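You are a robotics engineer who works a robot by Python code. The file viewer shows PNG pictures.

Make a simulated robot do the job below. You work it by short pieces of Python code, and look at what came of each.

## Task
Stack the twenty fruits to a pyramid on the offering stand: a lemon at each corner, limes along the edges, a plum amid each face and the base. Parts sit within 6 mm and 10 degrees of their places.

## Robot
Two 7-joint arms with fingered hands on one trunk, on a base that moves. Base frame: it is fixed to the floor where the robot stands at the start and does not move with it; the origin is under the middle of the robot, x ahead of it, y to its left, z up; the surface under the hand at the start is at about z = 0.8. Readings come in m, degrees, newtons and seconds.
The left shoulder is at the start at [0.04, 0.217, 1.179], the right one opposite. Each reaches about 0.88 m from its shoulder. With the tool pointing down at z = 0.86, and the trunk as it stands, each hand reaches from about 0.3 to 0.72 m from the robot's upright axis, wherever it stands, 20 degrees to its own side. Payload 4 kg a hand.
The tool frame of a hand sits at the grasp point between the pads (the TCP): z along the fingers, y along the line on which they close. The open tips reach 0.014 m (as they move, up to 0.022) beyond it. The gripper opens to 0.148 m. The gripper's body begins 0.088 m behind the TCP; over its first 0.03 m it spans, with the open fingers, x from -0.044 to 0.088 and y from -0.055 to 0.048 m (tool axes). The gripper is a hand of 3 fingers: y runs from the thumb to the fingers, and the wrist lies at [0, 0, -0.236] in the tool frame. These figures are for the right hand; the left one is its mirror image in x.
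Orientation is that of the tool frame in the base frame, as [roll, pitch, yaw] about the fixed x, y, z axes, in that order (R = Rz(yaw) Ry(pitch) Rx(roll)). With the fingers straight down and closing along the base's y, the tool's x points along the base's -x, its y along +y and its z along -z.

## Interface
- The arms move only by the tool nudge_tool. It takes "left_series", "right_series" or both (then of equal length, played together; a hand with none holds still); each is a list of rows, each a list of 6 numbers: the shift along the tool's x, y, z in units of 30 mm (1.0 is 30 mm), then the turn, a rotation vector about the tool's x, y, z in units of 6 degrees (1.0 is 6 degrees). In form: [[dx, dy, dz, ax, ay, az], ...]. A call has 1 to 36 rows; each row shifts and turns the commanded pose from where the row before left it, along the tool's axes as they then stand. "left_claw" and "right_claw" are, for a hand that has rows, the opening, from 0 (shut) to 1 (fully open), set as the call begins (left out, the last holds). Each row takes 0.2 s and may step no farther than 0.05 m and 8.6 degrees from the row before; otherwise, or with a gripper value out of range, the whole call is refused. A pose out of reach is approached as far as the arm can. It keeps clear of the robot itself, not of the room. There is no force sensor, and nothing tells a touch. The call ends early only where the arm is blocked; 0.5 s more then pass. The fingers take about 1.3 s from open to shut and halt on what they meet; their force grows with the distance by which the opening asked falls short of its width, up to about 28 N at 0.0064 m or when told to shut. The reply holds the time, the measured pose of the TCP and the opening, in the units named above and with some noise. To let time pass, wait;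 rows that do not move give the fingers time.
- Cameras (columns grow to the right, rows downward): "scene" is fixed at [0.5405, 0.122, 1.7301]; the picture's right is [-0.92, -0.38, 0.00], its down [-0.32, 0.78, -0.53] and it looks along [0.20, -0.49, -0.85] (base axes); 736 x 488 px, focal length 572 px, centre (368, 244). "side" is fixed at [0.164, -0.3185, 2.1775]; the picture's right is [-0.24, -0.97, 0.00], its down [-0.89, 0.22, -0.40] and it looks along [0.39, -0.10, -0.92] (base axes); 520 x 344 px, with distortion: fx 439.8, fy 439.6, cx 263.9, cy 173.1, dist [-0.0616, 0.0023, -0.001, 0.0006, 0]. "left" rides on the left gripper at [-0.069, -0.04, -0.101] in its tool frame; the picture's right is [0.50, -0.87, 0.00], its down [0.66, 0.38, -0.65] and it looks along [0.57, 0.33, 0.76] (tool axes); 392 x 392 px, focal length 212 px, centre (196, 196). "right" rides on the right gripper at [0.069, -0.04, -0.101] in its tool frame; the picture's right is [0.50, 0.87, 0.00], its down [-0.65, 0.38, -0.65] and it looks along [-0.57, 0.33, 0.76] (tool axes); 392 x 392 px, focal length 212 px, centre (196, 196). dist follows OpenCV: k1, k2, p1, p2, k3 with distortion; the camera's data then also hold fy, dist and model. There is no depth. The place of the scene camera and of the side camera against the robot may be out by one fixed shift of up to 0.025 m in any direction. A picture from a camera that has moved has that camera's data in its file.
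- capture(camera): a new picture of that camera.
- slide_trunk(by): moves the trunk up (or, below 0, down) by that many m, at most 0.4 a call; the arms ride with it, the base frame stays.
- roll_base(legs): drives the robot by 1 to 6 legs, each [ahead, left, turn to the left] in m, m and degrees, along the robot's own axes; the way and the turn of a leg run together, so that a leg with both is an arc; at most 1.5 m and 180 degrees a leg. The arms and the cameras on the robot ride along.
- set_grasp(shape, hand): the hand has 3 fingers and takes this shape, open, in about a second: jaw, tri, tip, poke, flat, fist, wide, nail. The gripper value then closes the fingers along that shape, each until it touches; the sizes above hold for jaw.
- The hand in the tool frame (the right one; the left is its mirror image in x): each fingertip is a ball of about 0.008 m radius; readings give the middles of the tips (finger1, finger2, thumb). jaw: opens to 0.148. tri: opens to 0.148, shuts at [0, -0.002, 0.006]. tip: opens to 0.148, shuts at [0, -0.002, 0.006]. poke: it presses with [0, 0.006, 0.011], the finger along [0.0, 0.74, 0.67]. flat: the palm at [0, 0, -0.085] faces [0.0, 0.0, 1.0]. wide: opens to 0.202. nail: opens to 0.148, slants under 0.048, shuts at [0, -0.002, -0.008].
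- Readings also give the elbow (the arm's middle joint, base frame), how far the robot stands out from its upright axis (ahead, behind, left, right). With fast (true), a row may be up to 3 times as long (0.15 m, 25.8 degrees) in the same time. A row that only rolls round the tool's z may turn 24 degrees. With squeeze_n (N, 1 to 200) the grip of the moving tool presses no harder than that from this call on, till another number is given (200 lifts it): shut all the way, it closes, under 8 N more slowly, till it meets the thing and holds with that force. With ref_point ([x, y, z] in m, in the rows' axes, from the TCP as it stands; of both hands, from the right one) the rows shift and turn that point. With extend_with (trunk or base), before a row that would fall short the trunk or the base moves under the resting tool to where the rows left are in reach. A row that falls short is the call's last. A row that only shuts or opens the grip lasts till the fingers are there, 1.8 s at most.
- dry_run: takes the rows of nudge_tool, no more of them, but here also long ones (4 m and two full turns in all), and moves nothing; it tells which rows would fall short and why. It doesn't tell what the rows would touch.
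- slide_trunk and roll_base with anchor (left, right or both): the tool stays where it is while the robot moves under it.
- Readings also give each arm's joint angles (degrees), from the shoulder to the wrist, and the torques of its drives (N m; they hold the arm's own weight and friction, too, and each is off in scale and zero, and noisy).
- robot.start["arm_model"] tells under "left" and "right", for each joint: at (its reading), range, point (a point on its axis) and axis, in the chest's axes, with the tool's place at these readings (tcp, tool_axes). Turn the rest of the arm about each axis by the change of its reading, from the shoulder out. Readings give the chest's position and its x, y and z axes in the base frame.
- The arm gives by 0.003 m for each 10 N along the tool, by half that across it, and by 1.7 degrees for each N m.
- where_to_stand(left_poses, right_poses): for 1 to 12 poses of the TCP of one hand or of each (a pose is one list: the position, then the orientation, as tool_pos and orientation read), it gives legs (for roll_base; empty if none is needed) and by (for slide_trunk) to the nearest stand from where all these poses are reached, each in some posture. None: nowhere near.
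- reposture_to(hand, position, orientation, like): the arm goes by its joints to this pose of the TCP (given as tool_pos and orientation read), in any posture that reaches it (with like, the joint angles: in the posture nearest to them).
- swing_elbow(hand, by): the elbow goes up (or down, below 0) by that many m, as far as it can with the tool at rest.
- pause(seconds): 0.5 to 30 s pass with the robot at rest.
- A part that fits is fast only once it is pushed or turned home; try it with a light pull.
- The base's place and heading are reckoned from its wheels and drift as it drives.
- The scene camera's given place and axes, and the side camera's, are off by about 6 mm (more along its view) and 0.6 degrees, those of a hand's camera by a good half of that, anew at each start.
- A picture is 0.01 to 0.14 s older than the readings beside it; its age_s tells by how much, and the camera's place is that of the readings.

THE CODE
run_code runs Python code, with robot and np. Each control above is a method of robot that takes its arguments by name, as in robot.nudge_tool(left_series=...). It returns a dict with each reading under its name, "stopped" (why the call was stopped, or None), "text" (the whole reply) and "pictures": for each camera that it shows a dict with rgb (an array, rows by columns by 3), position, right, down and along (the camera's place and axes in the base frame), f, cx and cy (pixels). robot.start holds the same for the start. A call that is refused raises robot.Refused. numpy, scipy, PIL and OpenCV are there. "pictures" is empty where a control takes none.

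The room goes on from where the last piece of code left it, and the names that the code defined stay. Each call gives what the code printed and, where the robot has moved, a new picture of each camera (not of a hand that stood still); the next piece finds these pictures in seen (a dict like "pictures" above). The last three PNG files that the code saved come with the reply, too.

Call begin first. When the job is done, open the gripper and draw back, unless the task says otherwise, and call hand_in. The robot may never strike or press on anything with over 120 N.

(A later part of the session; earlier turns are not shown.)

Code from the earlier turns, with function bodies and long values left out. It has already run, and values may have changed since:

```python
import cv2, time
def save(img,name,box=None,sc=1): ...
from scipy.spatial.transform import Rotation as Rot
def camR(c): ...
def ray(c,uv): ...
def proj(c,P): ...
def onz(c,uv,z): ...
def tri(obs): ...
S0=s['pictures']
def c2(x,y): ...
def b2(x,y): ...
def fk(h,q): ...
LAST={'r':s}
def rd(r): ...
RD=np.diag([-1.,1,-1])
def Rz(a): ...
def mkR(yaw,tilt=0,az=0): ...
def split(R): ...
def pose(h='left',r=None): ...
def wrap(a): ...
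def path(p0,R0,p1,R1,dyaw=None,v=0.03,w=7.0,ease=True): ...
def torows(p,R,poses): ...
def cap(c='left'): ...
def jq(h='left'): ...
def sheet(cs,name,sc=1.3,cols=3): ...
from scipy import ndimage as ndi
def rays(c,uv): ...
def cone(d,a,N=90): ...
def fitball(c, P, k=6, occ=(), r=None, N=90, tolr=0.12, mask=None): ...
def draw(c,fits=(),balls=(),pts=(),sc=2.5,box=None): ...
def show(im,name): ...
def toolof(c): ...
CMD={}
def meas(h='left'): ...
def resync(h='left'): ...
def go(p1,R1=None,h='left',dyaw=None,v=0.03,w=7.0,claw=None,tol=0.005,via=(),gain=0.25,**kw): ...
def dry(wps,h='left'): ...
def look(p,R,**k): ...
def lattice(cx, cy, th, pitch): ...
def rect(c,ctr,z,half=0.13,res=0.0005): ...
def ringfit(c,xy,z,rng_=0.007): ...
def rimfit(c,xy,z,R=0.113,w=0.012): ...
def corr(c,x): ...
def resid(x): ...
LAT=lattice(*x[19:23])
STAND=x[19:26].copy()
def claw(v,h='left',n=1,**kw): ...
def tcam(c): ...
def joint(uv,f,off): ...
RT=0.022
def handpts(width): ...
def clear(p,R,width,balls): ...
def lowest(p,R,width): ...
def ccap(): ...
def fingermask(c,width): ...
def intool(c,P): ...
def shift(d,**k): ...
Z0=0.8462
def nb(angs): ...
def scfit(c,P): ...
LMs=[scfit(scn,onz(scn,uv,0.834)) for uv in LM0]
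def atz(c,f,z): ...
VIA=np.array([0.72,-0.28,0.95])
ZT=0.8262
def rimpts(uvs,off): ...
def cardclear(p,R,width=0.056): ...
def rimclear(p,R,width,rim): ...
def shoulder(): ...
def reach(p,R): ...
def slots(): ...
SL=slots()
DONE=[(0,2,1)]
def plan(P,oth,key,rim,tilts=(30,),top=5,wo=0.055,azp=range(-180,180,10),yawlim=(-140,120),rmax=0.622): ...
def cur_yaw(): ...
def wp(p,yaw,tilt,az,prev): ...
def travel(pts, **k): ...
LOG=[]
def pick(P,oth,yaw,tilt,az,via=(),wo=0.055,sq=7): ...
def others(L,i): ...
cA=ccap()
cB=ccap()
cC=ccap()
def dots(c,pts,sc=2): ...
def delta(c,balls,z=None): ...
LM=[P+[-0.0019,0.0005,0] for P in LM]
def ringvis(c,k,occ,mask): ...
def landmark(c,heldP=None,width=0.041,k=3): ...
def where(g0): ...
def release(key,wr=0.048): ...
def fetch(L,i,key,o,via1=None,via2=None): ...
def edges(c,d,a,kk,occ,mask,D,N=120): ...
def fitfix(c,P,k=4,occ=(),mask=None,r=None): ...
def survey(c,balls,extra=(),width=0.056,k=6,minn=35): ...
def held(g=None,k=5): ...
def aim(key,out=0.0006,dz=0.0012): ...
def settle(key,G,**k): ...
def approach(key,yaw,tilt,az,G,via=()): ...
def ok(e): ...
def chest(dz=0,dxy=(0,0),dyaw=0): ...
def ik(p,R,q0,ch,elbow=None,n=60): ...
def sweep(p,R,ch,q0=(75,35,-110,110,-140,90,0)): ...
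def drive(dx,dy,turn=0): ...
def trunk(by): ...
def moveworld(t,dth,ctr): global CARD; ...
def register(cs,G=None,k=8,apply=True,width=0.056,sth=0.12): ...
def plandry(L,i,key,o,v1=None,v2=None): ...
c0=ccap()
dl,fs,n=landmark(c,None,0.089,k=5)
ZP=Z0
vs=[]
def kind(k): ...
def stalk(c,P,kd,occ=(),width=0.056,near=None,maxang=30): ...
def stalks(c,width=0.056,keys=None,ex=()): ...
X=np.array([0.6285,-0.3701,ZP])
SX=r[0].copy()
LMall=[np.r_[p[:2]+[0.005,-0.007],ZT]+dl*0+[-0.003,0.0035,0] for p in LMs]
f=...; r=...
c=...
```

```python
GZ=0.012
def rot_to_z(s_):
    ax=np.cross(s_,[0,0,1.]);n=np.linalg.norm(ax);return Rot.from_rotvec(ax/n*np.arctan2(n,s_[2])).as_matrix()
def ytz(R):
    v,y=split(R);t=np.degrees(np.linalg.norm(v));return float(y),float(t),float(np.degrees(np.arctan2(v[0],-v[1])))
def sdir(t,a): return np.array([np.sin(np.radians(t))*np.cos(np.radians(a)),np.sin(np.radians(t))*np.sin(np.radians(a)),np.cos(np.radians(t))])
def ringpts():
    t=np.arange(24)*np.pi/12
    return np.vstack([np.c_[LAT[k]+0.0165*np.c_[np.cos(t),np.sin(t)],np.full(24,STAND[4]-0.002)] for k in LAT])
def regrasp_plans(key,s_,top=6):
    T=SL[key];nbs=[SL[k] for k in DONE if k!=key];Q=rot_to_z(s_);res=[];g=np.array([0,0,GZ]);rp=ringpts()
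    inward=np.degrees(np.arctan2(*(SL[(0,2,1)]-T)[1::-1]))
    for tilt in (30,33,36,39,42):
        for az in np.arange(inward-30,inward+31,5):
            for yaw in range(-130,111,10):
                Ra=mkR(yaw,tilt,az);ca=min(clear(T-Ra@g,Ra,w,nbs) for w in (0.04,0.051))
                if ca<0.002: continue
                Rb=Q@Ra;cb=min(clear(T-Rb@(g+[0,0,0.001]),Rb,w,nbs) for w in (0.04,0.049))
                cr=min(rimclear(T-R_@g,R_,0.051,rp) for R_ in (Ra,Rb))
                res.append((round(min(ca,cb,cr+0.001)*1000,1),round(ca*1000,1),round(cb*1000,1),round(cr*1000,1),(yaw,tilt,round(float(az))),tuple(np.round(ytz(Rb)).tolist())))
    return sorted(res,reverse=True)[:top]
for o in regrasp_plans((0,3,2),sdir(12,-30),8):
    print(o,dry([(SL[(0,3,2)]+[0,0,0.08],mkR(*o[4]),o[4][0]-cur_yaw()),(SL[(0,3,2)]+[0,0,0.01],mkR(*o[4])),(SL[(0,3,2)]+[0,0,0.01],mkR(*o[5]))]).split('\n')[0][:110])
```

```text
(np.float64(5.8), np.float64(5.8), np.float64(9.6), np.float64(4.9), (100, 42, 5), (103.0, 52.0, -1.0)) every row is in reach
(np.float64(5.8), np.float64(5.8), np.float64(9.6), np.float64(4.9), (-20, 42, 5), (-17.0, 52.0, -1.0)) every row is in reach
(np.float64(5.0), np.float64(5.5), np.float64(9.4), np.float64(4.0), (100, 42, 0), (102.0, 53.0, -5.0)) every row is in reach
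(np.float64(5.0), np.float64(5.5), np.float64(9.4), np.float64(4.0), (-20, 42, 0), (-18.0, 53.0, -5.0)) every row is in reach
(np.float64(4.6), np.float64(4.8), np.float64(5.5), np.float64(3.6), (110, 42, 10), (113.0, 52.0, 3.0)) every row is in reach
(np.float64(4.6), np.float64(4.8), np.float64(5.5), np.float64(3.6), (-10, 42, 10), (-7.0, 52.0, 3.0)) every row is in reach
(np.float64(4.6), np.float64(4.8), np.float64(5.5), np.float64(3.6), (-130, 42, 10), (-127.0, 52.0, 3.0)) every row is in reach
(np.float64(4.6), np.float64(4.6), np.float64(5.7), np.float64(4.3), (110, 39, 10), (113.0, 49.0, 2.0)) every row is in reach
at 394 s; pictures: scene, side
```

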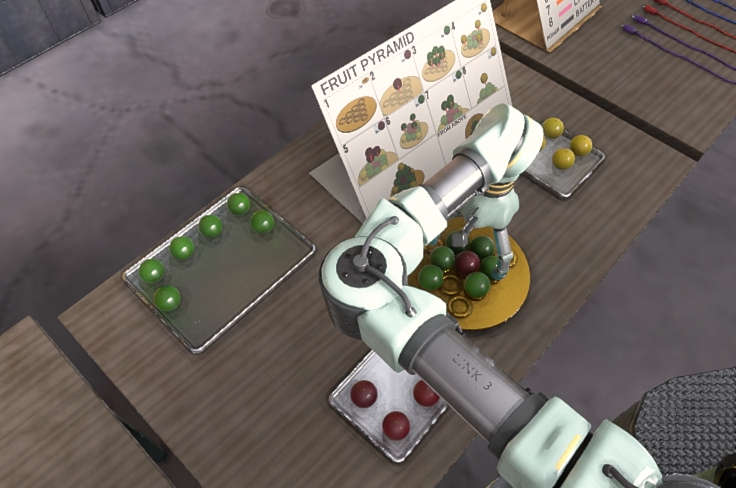

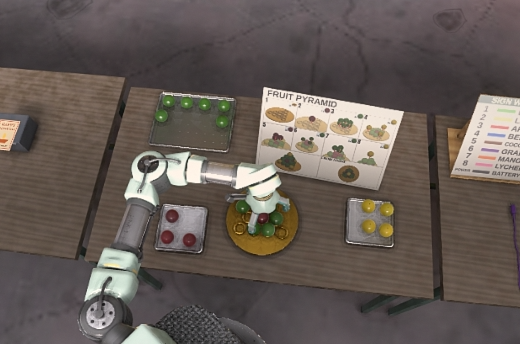

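```python
def pick(P,oth,yaw,tilt,az,via=(),wo=0.055,sq=7,lift=0.06,kd='lime',first=0.015):
    R=mkR(yaw,tilt,az);g=np.array([0,0,GZ]);up=np.array([0,0,1.])*0.5-R[:,2]*0.5;z=P[2]
    travel(list(via)+[(P-R@g+up*0.045,yaw,tilt,az)],claw=(wo+0.001)/0.148)
    t=dry([(P-R@g,R)])
    if not t.startswith('every row'): raise RuntimeError(t)
    c=ccap();f=survey(c,[P],oth,wo,k=8)[0]
    if f is None: show(draw(c,balls=[P]),'a.png');raise RuntimeError('ball not found')
    P1=atz(c,f,z);print('hover',np.round((P1-P)*1000,1),f['n'])
    if np.linalg.norm(P1-P)>0.006: show(draw(c,[f],balls=[P]),'a.png');raise RuntimeError('ball moved')
    go(P1-R@g+up*0.008,R,v=0.012)
    c2=ccap();f2=survey(c2,[P1],oth,wo,k=5)[0]
    if f2: P1=0.5*P1+0.5*atz(c2,f2,z)
    go(P1-R@g,R,v=0.006)
    for it in range(5):
        c3=ccap();f3=survey(c3,[P1],oth,wo,k=5)[0]
        Pm=0.6*atz(c3,f3,z)+0.4*f3['Ps'] if f3 else P1;e=intool(c3,Pm)-g
        if np.linalg.norm(e[:2])<0.001 and -0.0012<e[2]<0.0005 or it==4: break
        shift(R@e*0.8)
    print('before close',np.round(e*1000,1),it)
    r=claw(0.0,squeeze_n=sq);rd(robot.pause(seconds=0.5))
    go(CMD['left'][0]+up*first,v=0.006)
    c4,f4,g4=held(g+[0,0,0.001]);w=LAST['r']['left_gripper_width']
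    LOG[:]=[draw(c3,[f3],sc=2),draw(c4,[f4],sc=2)];sheet(LOG,'a.png',1,2)
    if g4 is None: raise RuntimeError('not held')
    st=heldstalk(c4,g4,kd)
    print('held',np.round(g4*1000,1),w,f4['D'],'stalk',st and lean(c4['tR']@st[0]))
    if not 0.0375<w<0.046 or g4[2]>0.0148: raise RuntimeError('grip too far out')
    if lift: go(CMD['left'][0]+[0,0,lift],v=0.015)
    return g4
def lean(s_): return round(float(np.degrees(np.arccos(s_[2]))),1),int(np.degrees(np.arctan2(s_[1],s_[0])))
def heldstalk(c,g,kd,near=np.array([0,0,1.]),maxang=25):
    r=stalk(c,c['tp']+c['tR']@g,kd,(),0.039,near,maxang)
    return None if r is None or r[1]<0.015 else (c['tR'].T@r[0],r[1])
def where(g0):
    c,f,g=held(g0,k=4);w=LAST['r']['left_gripper_width']
    if g is None or w<0.036 or np.linalg.norm(g-g0)>0.003:
        show(draw(c,[f]),'a.png');raise RuntimeError('held fruit doubtful %s %s'%(g,w))
    P=c['tp']+c['tR']@g;dl,fs,n=landmark(c,P)
    return c,f,g,P+dl,dl,fs,n
nbs=[SL[k] for k in DONE]
for yaw in range(-90,91,10):
    R=mkR(yaw);print(yaw,round(clear(X-R@[0,0,GZ],R,0.055,nbs)*1000,1),end='; ')
```

```text
-90 -3.7; -80 2.4; -70 8.5; -60 4.8; -50 -0.2; -40 -6.3; -30 -12.3; -20 -17.4; -10 -20.5; 0 -19.6; 10 -15.4; 20 -9.8; 30 -3.7; 40 2.4; 50 8.5; 60 4.8; 70 -0.2; 80 -6.3; 90 -12.3;
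at 394 s; pictures: none, as the robot has not moved
```

```python
G=pick(X,nbs,-69,0,0,via=[(X+[0,0,0.09],-69,0,0)])
c,f,G=held(G);st=heldstalk(c,G,'lime',SX,25);print(st,lean(c['tR']@st[0]));ST=st[0]
```

```text
hover [ 0.1 -0.9  0. ] 72
before close [-0.  -0.6 -0.3] 1
held [ 0.5 -0.6 13.4] 0.0391 [139.1 138.9 142.2] stalk (24.9, -158)
(array([-0.7685, -0.5781, -0.2743]), np.float64(0.08154502698455339)) (74.2, -106)
at 410 s; pictures: scene, left, side, a.png
```

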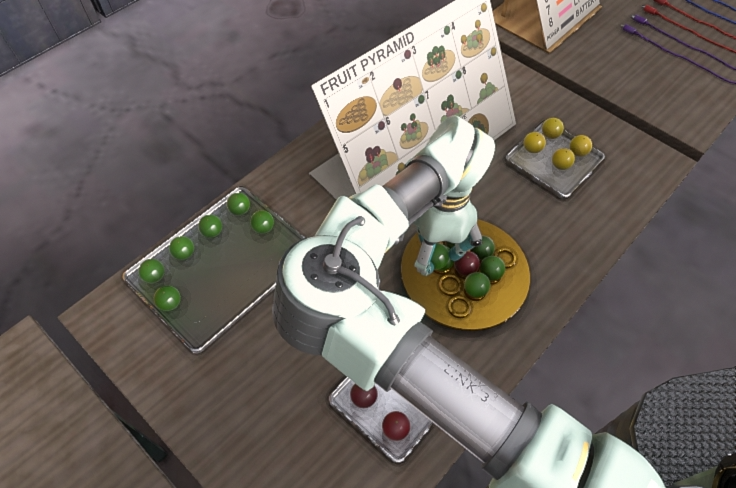

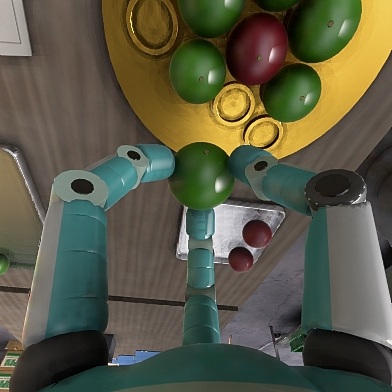

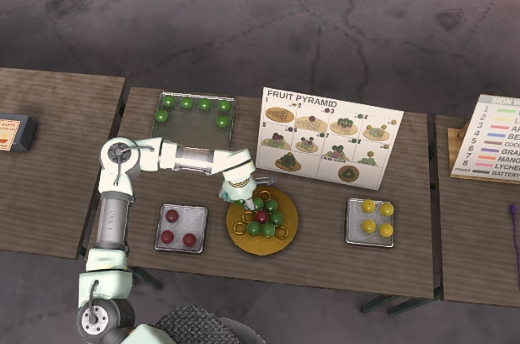

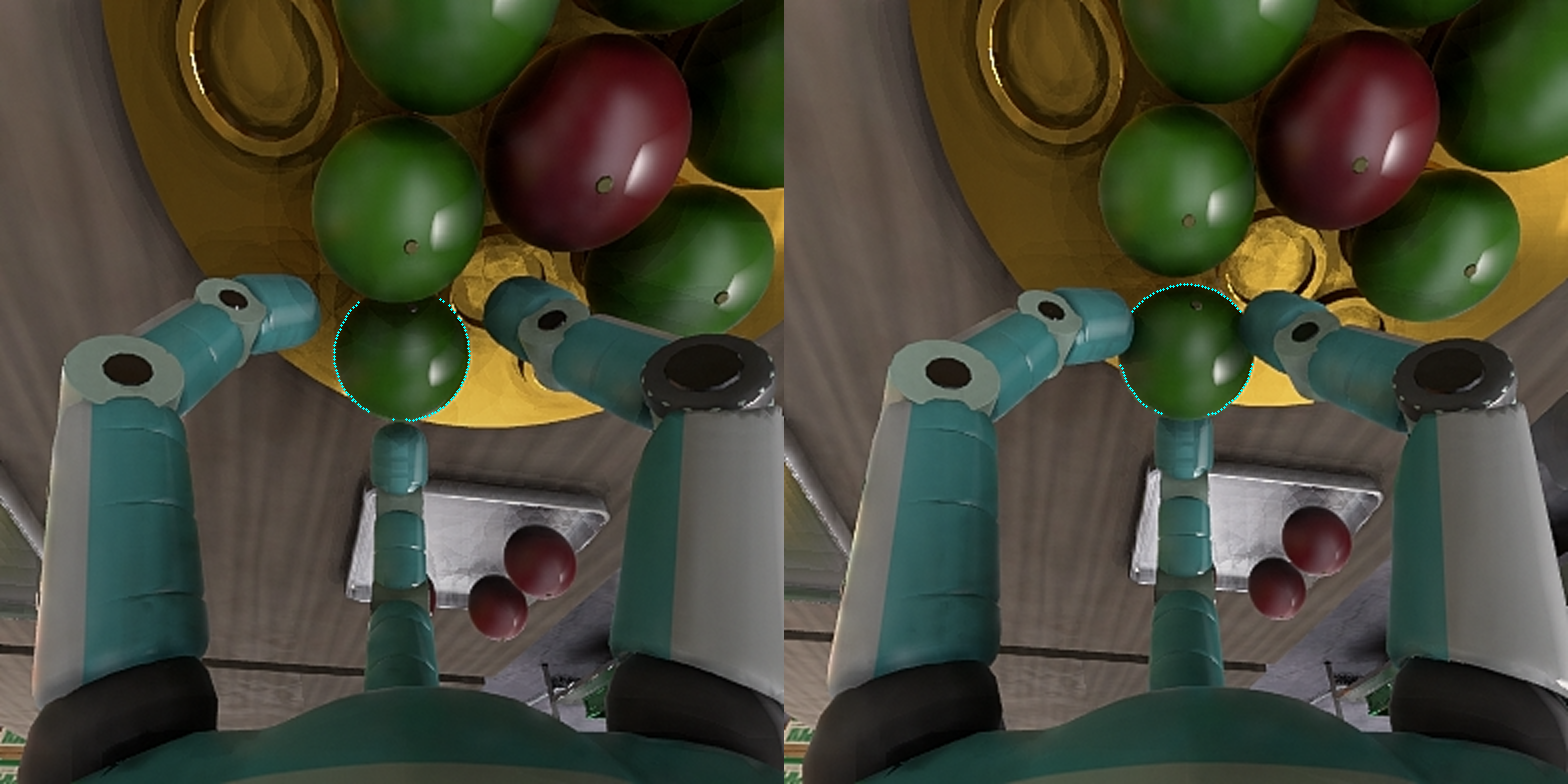

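```python
travel([(VIA+[-0.05,0.02,0],-60,0,0)],v=0.02)
drive(0.093,-0.036)
Y=np.array([0.955,-0.255,ZT]);R=mkR(-53,28,-90)
print(reach(Y-R@G,R),lowest(Y-R@G,R,0.05),lean(R@ST))
travel([(Y-R@G+[0,0,0.07],-53,28,-90),(Y-R@G+[0,0,0.03],-53,28,-90)],v=0.02)
c,f,G=held(G);print(G*1000,LAST['r']['left_gripper_width'],delta(c,[P for P in LM if P is not None]))
go(Y-R@G+[0,0,0.003],R,v=0.008)
for it in range(4):
    c,f,G=held(G);e=c['tp']+c['tR']@G-Y;print(e*1000)
    if abs(e[2])<0.0005: break
    shift(np.array([0,0,-e[2]*0.9]))
st=heldstalk(c,G,'lime',R@ST);print('before',lean(c['tR']@st[0]),c['tp']+c['tR']@G)
claw(0.335);rd(robot.pause(seconds=1.0));c2_=ccap();f2=survey(c2_,[Y],(),0.049)[0];Y=atz(c2_,f2,ZT)
r=stalk(c2_,Y,'lime',(),0.049,R@ST);print('after',lean(r[0]),Y,f2['Ps'])
sheet([draw(c,[f],sc=2),draw(c2_,[f2],sc=2)],'a.png',1,2)
```

```text
STOPPED: stopped in leg 1: the robot was blocked; the commanded pose is now the measured one
base [0.1976, -0.1279, -57.5] hand [ 0.7475 -0.2912  0.9492]
0.5792648342520605 0.8083918231706813 (46.1, -89)
[ 0.51   -0.9012 13.3222] 0.0398 (array([0.8559, 1.5877]), array([-0.004 ,  1.7463,  1.5696]), 2)
[-0.8671  1.2964  2.2837]
[0.0132 1.6438 0.0591]
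before (46.7, -89) [ 0.955  -0.2534  0.8263]
after (55.1, -87) [ 0.9546 -0.2591  0.8262] [ 0.9544 -0.259   0.8248]
at 425 s; pictures: scene, right, left, side, a.png
```

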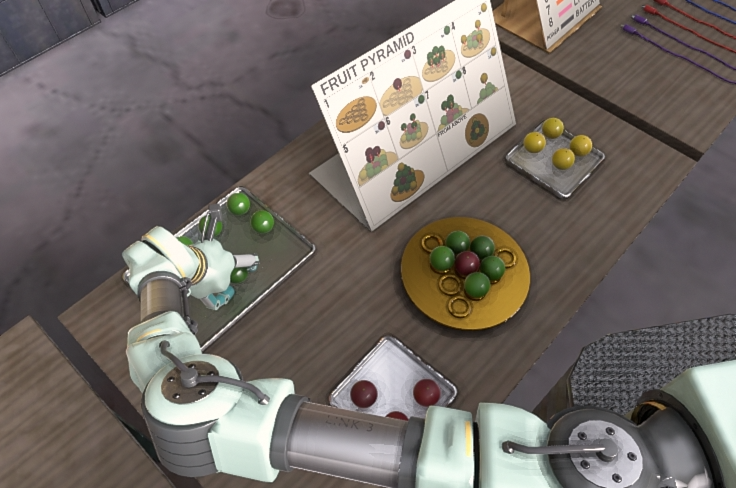

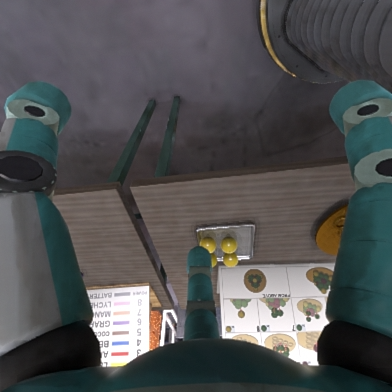

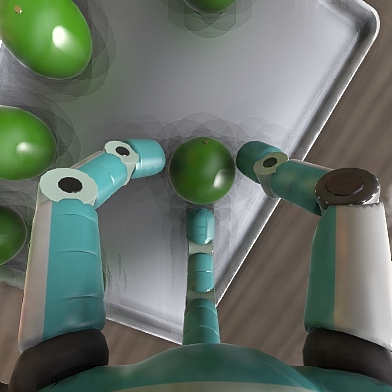

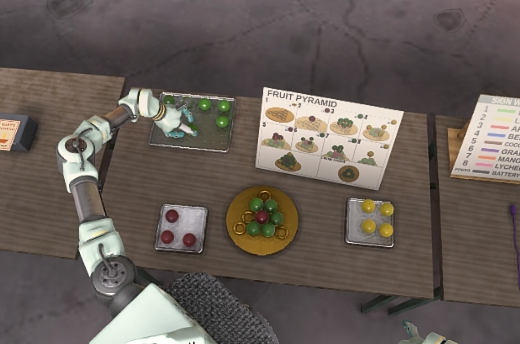

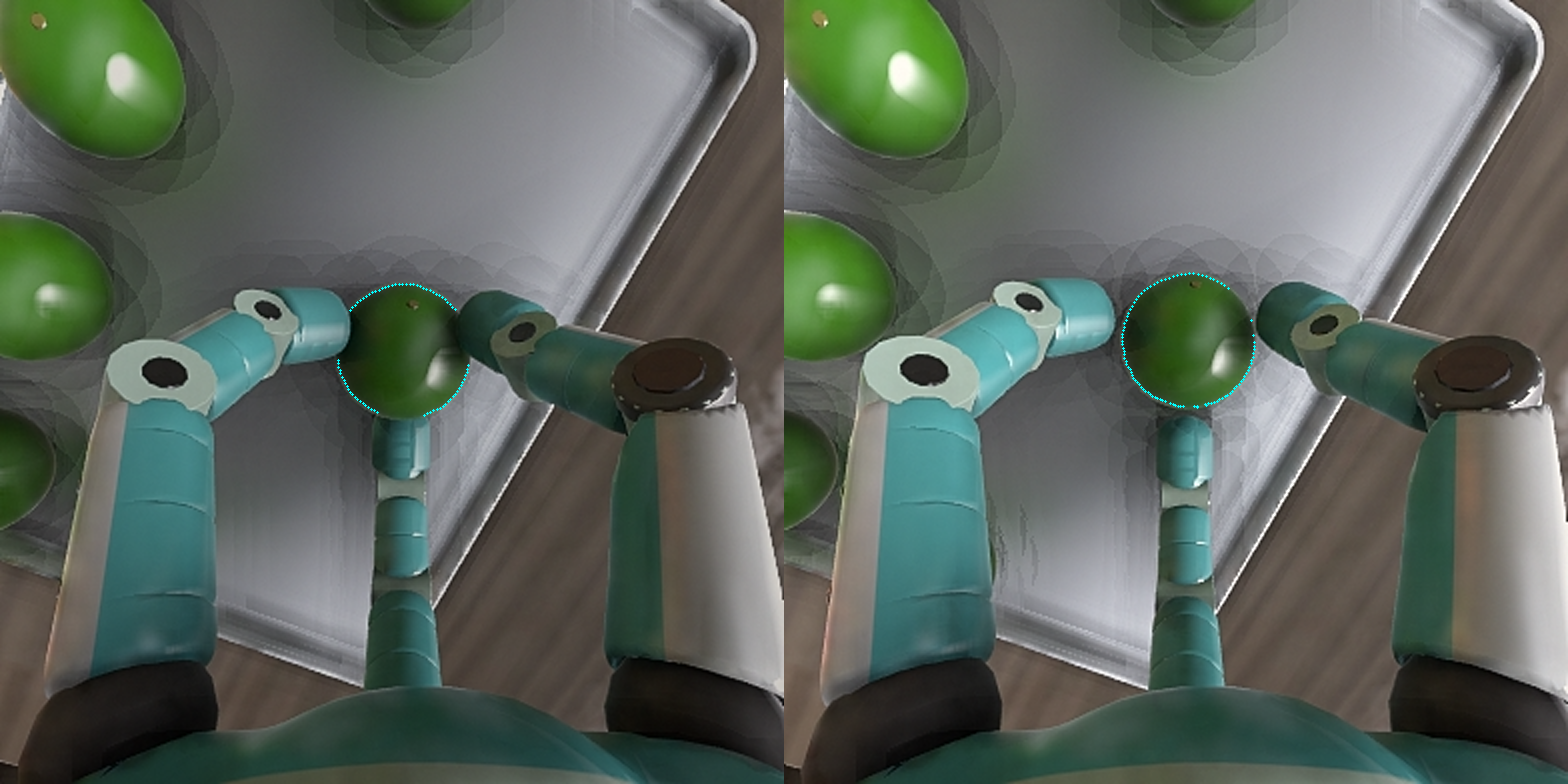

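```python
p,R=CMD['left'];go(p-R[:,2]*0.02,v=0.006);go(CMD['left'][0]+[0,0,0.06],claw=0.38)
s1=cap('scene');s2=cap('side')
def cmp(a,b,box):
    A=cv2.cvtColor(a[box[1]:box[3],box[0]:box[2]],cv2.COLOR_RGB2GRAY).astype(np.float32);B=cv2.cvtColor(b[box[1]:box[3],box[0]:box[2]],cv2.COLOR_RGB2GRAY).astype(np.float32)
    return np.round(cv2.phaseCorrelate(A,B,cv2.createHanningWindow(A.shape[::-1],cv2.CV_32F))[0],2)
for n_,box in (('lemons',(500,110,612,204)),('card',(330,40,500,200)),('plate rim',(440,290,540,340)),('table corner',(20,290,100,380)),('plum tray',(330,330,460,410))):
    print(n_,cmp(S0['scene']['rgb'],s1['rgb'],box))
print(LAST['r']['robot x, y, heading'],LAST['r']['chest axes'])
sheet([S0['scene']['rgb'],s1['rgb']],'a.png',1,2)
```

```text
lemons [-0.11  0.01]
card [-0.03 -0.01]
plate rim [-0.02 -0.38]
table corner [0.01 0.05]
plum tray [0.72 0.19]
[0.1976, -0.128, -57.4] [[0.5395, -0.842, -0.0032], [0.842, 0.5395, -0.0008], [0.0024, -0.0023, 1.0]]
at 428 s; pictures: scene, left, side, a.png
```

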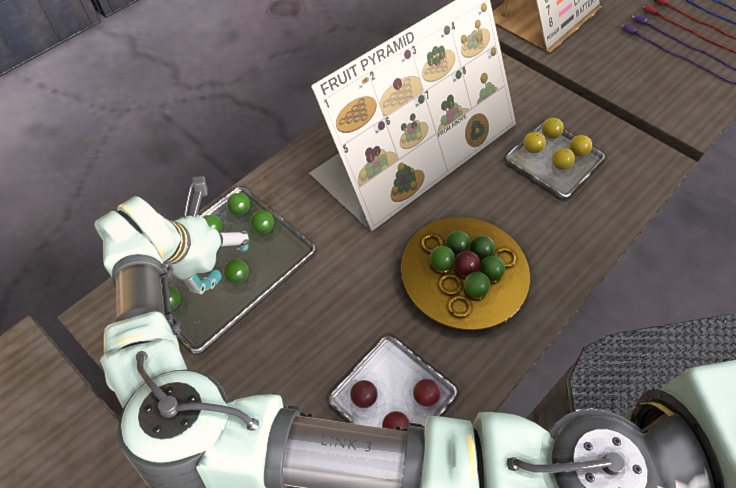

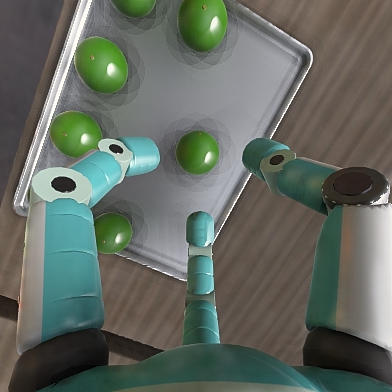

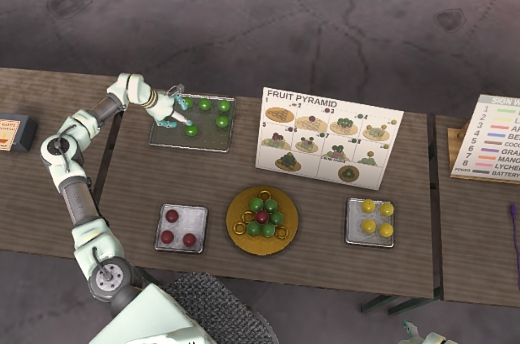

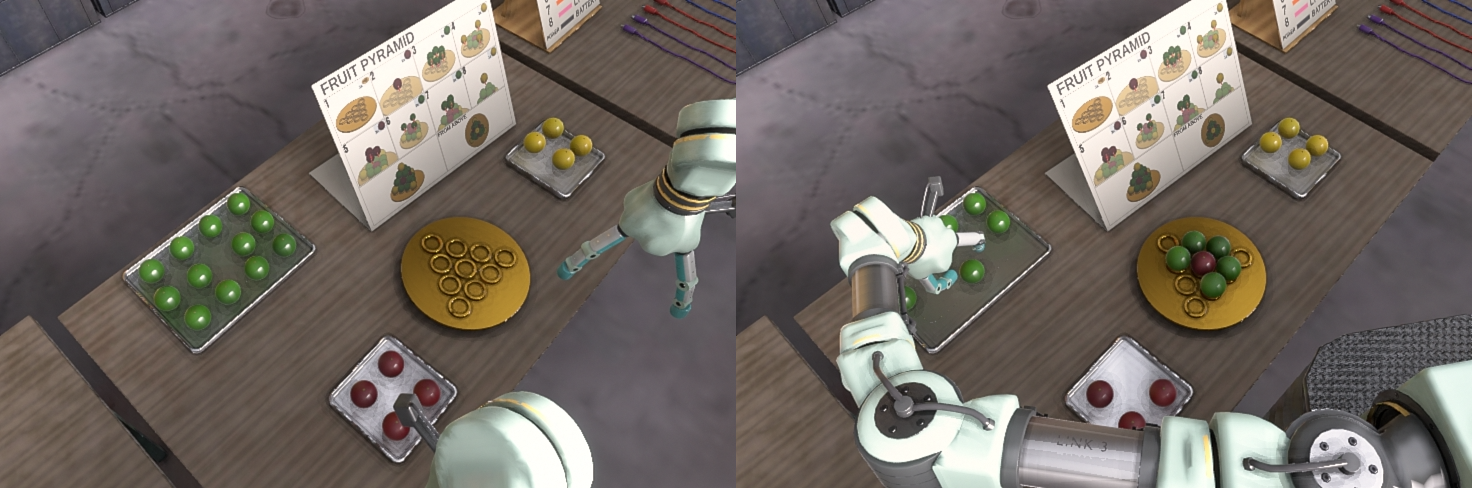

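```python
c=ccap();f=survey(c,[Y])[0];Y=atz(c,f,ZT);r=stalk(c,Y,'lime',(),0.056,sdir(55,-87));print(Y,r and lean(r[0]))
oth=[P for P in LM if P is not None]
G=pick(Y,oth,13,18,93,via=[(Y+[0,0,0.08],13,18,93)],lift=0.03)
c,f,G=held(G);st=heldstalk(c,G,'lime',sdir(55,-87));ST=st[0];print(lean(c['tR']@ST),'angle to -z',np.degrees(np.arccos(-ST[2])))
def upright(ST,az):
    # tool orientation that stands the stalk upright, tilted toward az
    R=rot_to_z(RD@ST)@RD;y,t,a=ytz(R);return wrap(y+az-a),t,az
y,t,a=upright(ST,-50);print(y,t,a);R=mkR(y,t,a);Y=np.array([0.955,-0.255,ZT])
travel([(Y-R@G+[0,0,0.04],y,t,a)],v=0.02)
c,f,G=held(G);go(Y-R@G+[0,0,0.003],R,v=0.008)
for it in range(4):
    c,f,G=held(G);e=c['tp']+c['tR']@G-Y;print(e*1000)
    if abs(e[2])<0.0005: break
    shift(np.array([0,0,-e[2]*0.9]))
def rep(tag):
    c=ccap();w=LAST['r']['left_gripper_width'];f=survey(c,[Y],(),w)[0];r=stalk(c,f['P'],'lime',(),w,np.array([0,0,1.]));print(tag,w,np.round(f['cuv'],1),np.round((atz(c,f,ZT)-Y)*1000,1),r and lean(r[0]));return draw(c,[f],sc=3,box=(120,100,280,260))
ims=[rep('7N')]
for sq in (3,1.5,1):
    claw(0.0,squeeze_n=sq,n=3);rd(robot.pause(seconds=0.7));ims.append(rep(sq))
claw(0.335);rd(robot.pause(seconds=1.0));ims.append(rep('open'))
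sheet(ims,'a.png',1,3)
```

```text
[ 0.9547 -0.2588  0.8262] (54.8, -86)
hover [1.7 0.9 0. ] 90
before close [ 0.8 -0.4  0.2] 0
held [ 0.9 -1.3 12.7] 0.0396 [138.4 139.  141.4] stalk (22.9, -115)
(55.5, -87) angle to -z 37.740520208363726
50.35278364579193 37.74052020836358 -50
[0.2187 1.9644 1.9161]
[1.6482 1.8695 0.3801]
7N 0.0407 [202.3 176.6] [1.6 1.5 0. ] (2.4, -103)
3 0.04 [201.9 175.9] [1.9 2.1 0. ] (2.2, -92)
1.5 0.0405 [202.2 175.6] [2.2 2.  0. ] (1.4, -98)
1 0.0413 [201.5 176.1] [1.8 2.4 0. ] (2.9, -80)
open 0.0496 [202.1 174.6] [2.8 2.1 0. ] (8.0, -47)
at 453 s; pictures: scene, left, side, a.png
```

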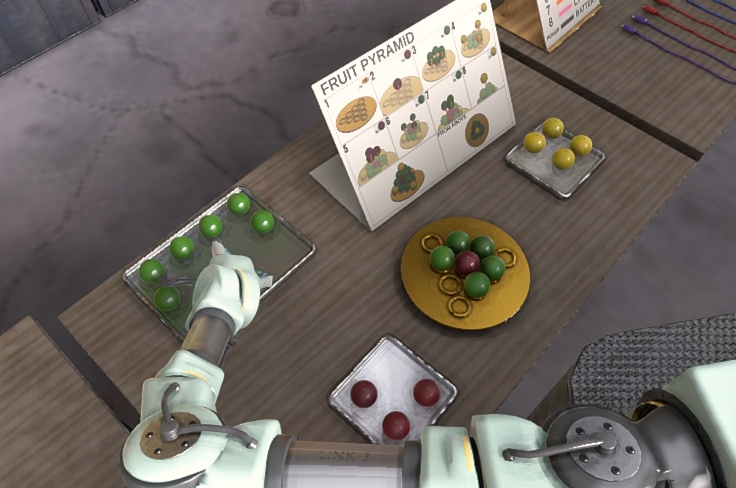

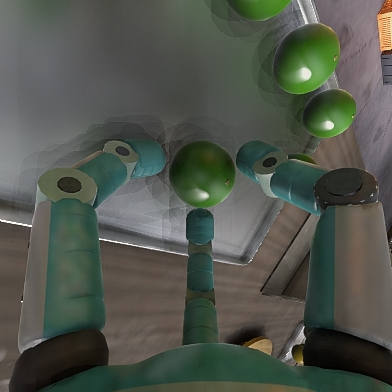

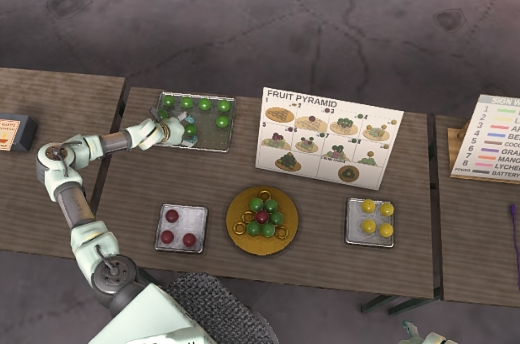

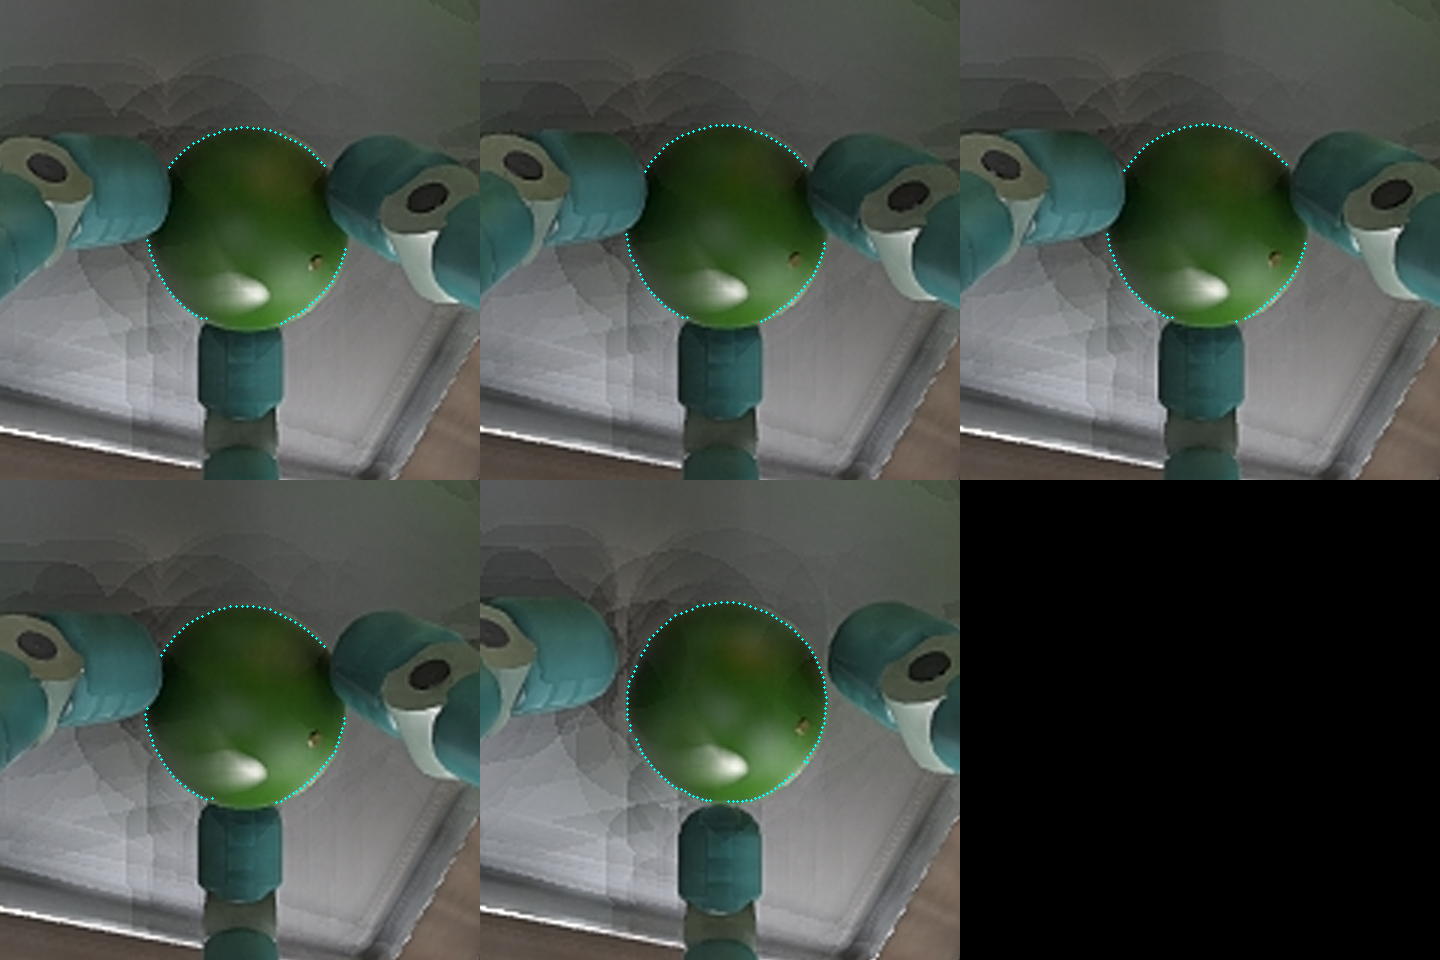

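```python
c=ccap();f=survey(c,[Y],(),0.049)[0];e=intool(c,0.5*f['Ps']+0.5*atz(c,f,0.8255))-[0,0,GZ];print(e*1000);shift(c['tR']@e)
rep('open')
claw(0.0,squeeze_n=7);rd(robot.pause(seconds=0.7));rep('shut')
claw(0.335);rd(robot.pause(seconds=1.0));rep('open')
claw(0.0,squeeze_n=7);rd(robot.pause(seconds=0.7));rep('shut')
claw(0.0,squeeze_n=1.5,n=3);rd(robot.pause(seconds=0.7));rep('ease')
claw(0.335);rd(robot.pause(seconds=1.0));rep('open')
```

```text
[ 0.7614 -1.0876  3.3526]
open 0.0496 [199.3 178.3] [2.1 1.2 0. ] (7.9, -45)
shut 0.0407 [199.4 178.7] [1.6 1.4 0. ] (7.2, -48)
open 0.0497 [199.8 178.3] [2.  1.1 0. ] (7.9, -48)
shut 0.0404 [199.9 178.8] [1.7 1.1 0. ] (7.7, -51)
ease 0.0406 [200.2 178.1] [2.  0.9 0. ] (8.0, -51)
open 0.0488 [200.5 178.1] [2.1 0.6 0. ] (9.4, -48)
at 463 s; pictures: scene, left, side
```

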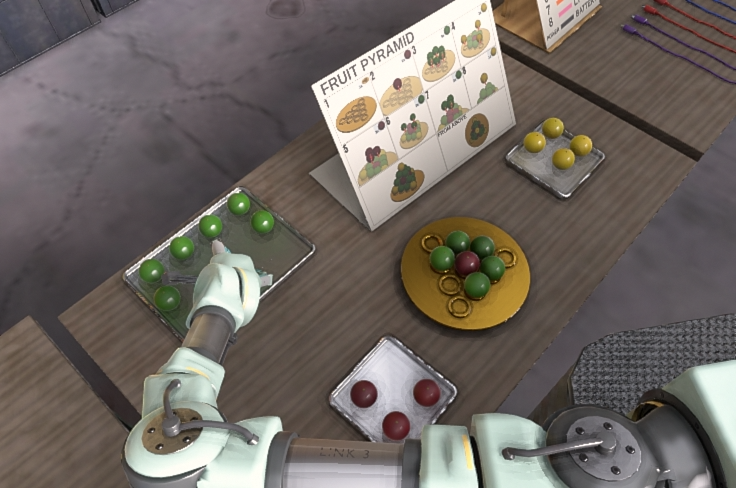

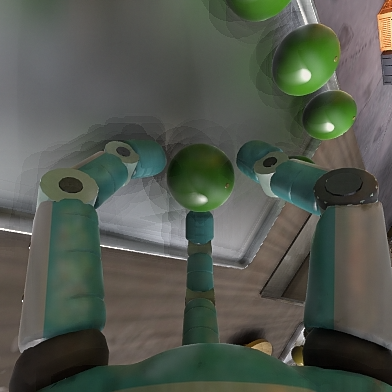

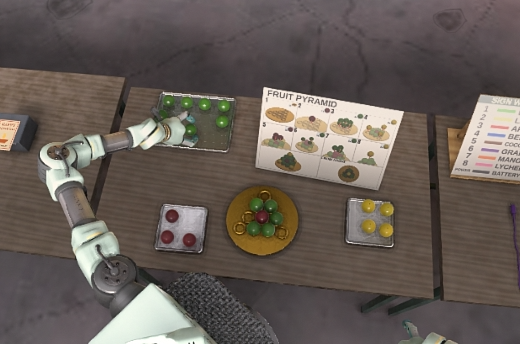

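```python
p,R=CMD['left'];claw(0.38);go(p-R[:,2]*0.025,v=0.008)
ZL=0.8252
for P in LM:
    if P is not None: P[2]=ZL
Y=np.array([0.957,-0.2545,ZL])
G=pick(Y,oth,50,29,-50)
c,f,G=held(G);ST=heldstalk(c,G,'lime')[0];print(upright(ST,-110))
travel([(VIA+[0.03,0,0],20,15,-60)],v=0.02)
drive(-0.075,0.029)
travel([(SL[(0,2,1)]+[0,0.01,0.10],20,15,-100)],v=0.02);rd(robot.pause(seconds=0.5));c1=ccap()
travel([(SL[(0,2,1)]+[0.01,0.03,0.09],-10,30,-110)],v=0.02);rd(robot.pause(seconds=0.5));c2_=ccap()
register([c1,c2_],G);print(jq(),LAST['r']['left_gripper_width'])
```

```text
hover [-0.4  0.4  0. ] 77
before close [-0.   0.  -0.8] 0
held [-0.1  0.9 11.7] 0.0387 [137.5 137.6 142. ] stalk (10.4, -59)
(-8.744765129148732, 38.97976496770582, -110)
base [0.1191, -0.0947, -57.3] hand [ 0.6737 -0.2502  0.9499]
register 8 [1.4 1.3] 0.0 res mm [0.5 0.6 0.2 0.6 0.7 0.2 0.4 0.2]
[81.8, 62.9, -88.1, 114.8, -113.5, 66.3, -8.9] 0.0393
at 489 s; pictures: scene, right, left, side, a.png, b.png
```

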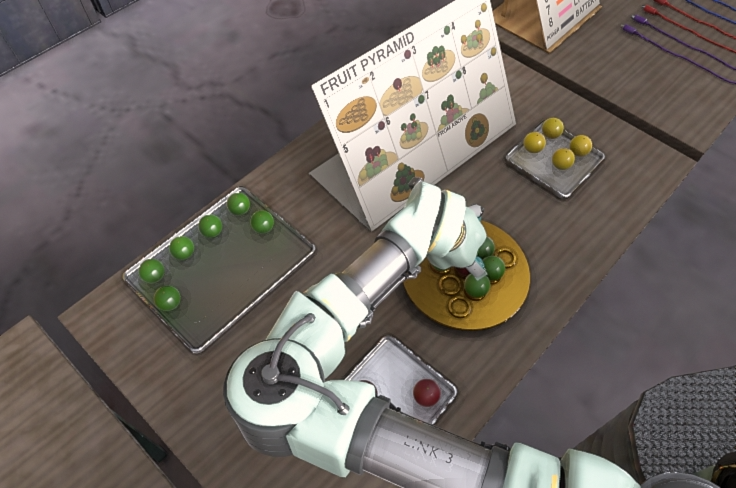

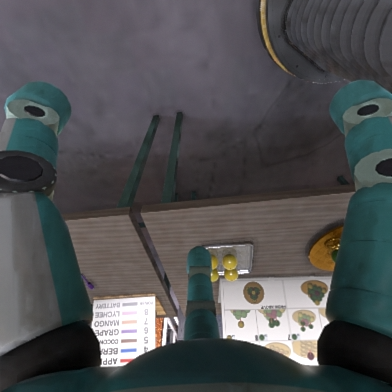

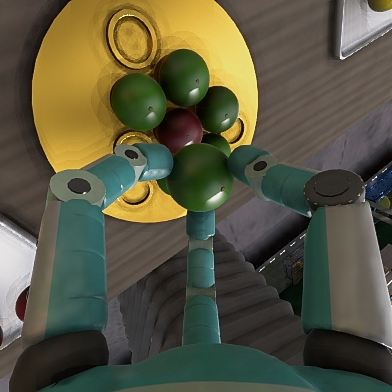

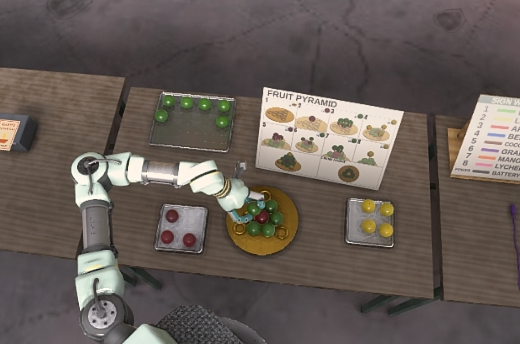

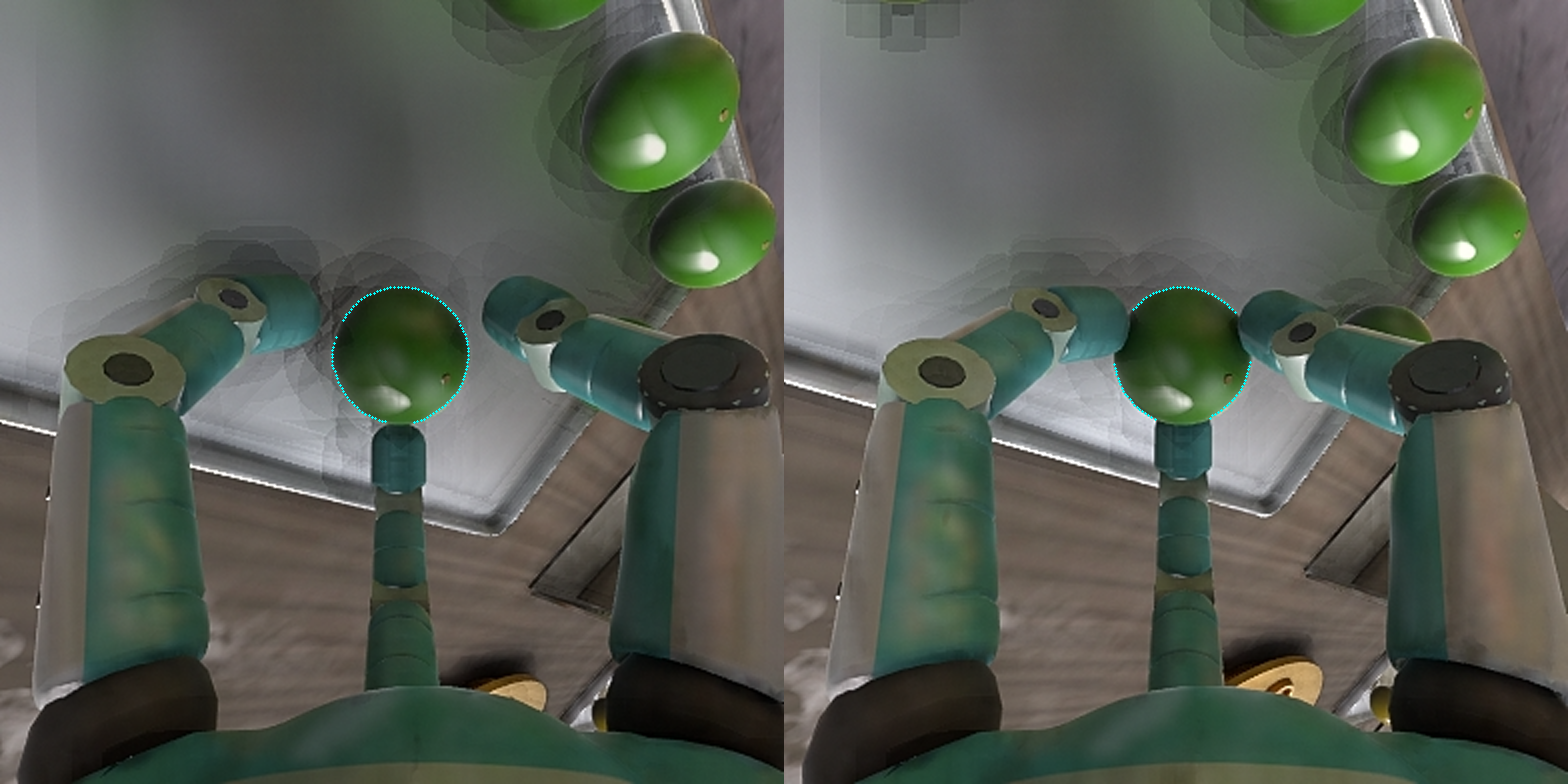

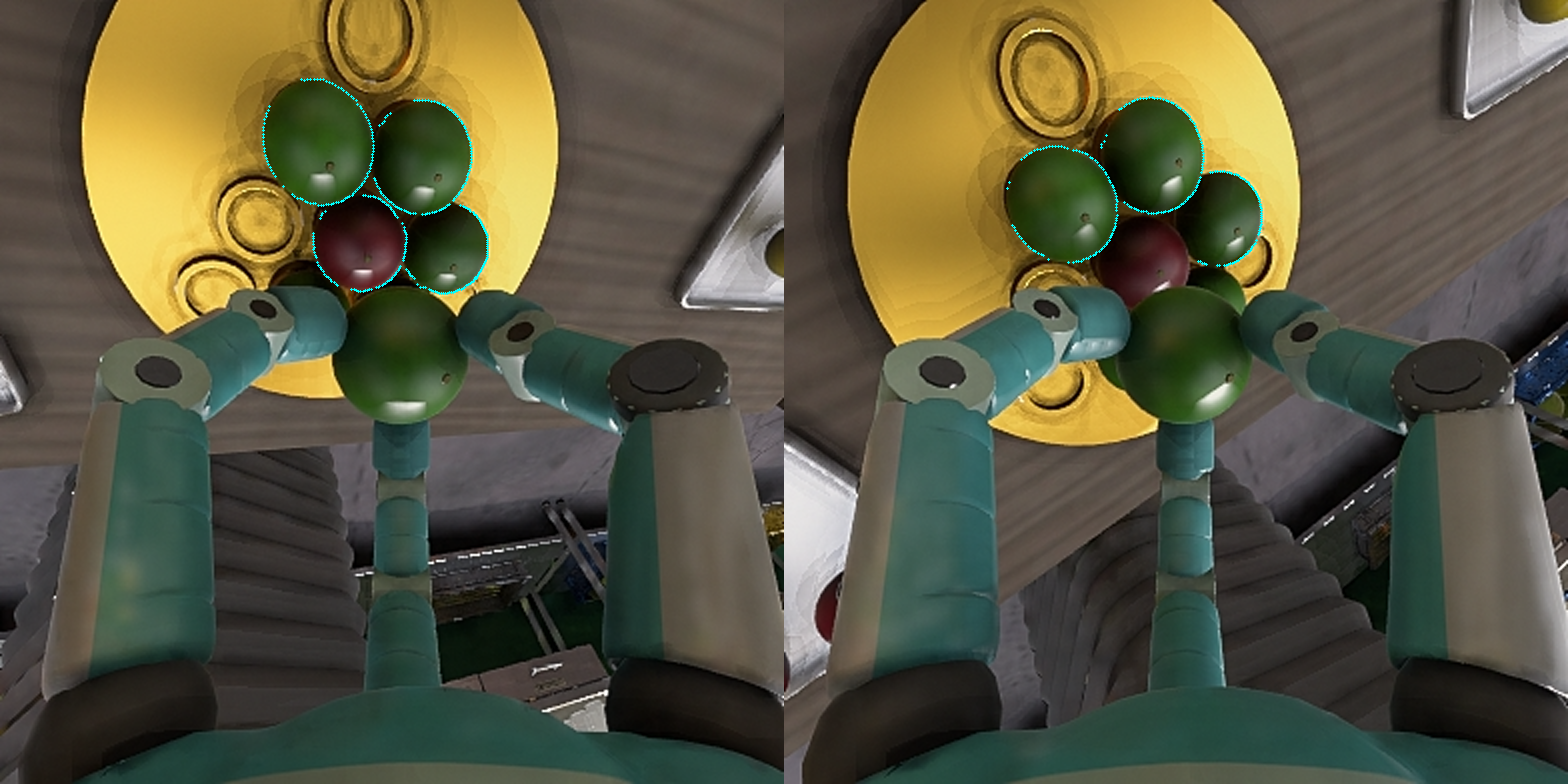

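```python
AIM=dict(out=0.0002,dz=-0.0001)
def aim(key):
    T=SL[key];N=[T-SL[k] for k in DONE if k[0]==key[0] and np.linalg.norm(SL[k]-T)<0.05]
    o=np.sum(N,0) if N else np.zeros(3);o=o/np.linalg.norm(o) if N else o
    return T+o*AIM['out']+[0,0,AIM['dz']],o
def settle(key,G):
    A,o_=aim(key)
    for it in range(6):
        c,f,g,P,dl,fs,n=where(G);e=P-A;st=heldstalk(c,g,kind(key));print(' at',np.round(e*1000,1),'lm',np.round(dl*1000,1),n,'g',np.round(g*1000,1),'stalk',st and lean(c['tR']@st[0]))
        if (np.linalg.norm(e[:2])<0.0009 and -0.0009<e[2]<0.0005) or it==5: break
        shift(-e*0.75)
    LOG[:]=[draw(c,[f]+fs,sc=2)];sheet(LOG,'a.png',1,1)
    return e
def approach(key,yaw,tilt,az,G,via=()):
    R=mkR(yaw,tilt,az);A,o_=aim(key);up=np.array([0,0,1.])+0.2*o_;nbs=[SL[k] for k in DONE]
    cl=min(clear(A-R@G+up*h_,R,w,nbs) for w in (0.04,0.048) for h_ in (0,0.005,0.01));print('clearance',round(cl*1000,1),'card',round(cardclear(A-R@G,R),3))
    if cl<0.0025: raise RuntimeError('tight')
    travel(list(via)+[(A-R@G+up*0.06,yaw,tilt,az),(A-R@G+up*0.025,yaw,tilt,az)],v=0.02)
    t=dry([(A-R@G,R)])
    if not t.startswith('every row'): raise RuntimeError(t)
    c,f,G,P,dl,fs,n=where(G);print('high',np.round(G*1000,1),f['D'],'lm',np.round(dl*1000,1),n)
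    go(A-R@G+up*0.005+[0,0,0.001]-0.5*dl,R,v=0.008)
    c,f,G,P,dl,fs,n=where(G);e=P-(A+up*0.005);print('near',np.round(e*1000,1),'lm',np.round(dl*1000,1),n)
    shift(-up*0.004-e*0.7)
    return settle(key,G)
def after(key):
    c=ccap();print('stalks',stalks(c,0.055))
y,t,a=upright(ST,-110)
e=approach((0,2,0),y,t+2,a,G);print(jq())
if ok(e): release((0,2,0));after((0,2,0))
```

```text
clearance 3.4 card 0.152
high [-0.3 -0.1 11.1] [135.9 137.8 141.4] lm [ 0.4  0.7 -0.4] 3
near [0.3 0.  1.8] lm [ 1.2 -0.1 -0.3] 3
 at [0.6 0.3 1.8] lm [ 0.2 -0.2  0.4] 4 g [ 0.2  0.4 11.5] stalk (3.6, 85)
 at [-0.1 -0.2  0.2] lm [0.2 0.  0.6] 4 g [ 0.1  0.4 11.5] stalk (3.4, 78)
[64.1, 68.6, -86.7, 112.0, -108.7, 39.3, -11.2]
released 0.0478 [ 0.053  -0.4594  0.    ]
after {(0, 2, 1): [-0.3, -0.0], (0, 2, 2): [0.9, 1.0], (0, 1, 1): [0.3, 0.7], (0, 1, 0): [-0.2, -0.2], (0, 3, 1): [-0.2, -0.2], (0, 2, 0): [-0.1, -0.1]}
stalks {(0, 2, 1): (6.8, 23, 0.03), (0, 2, 2): (27.0, 106, 0.022), (0, 1, 1): (25.2, 123, 0.028), (0, 1, 0): (6.9, 178, 0.034), (0, 3, 1): (16.4, 96, 0.025), (0, 2, 0): (12.0, 125, 0.028)}
at 499 s; pictures: scene, left, side, a.png
```

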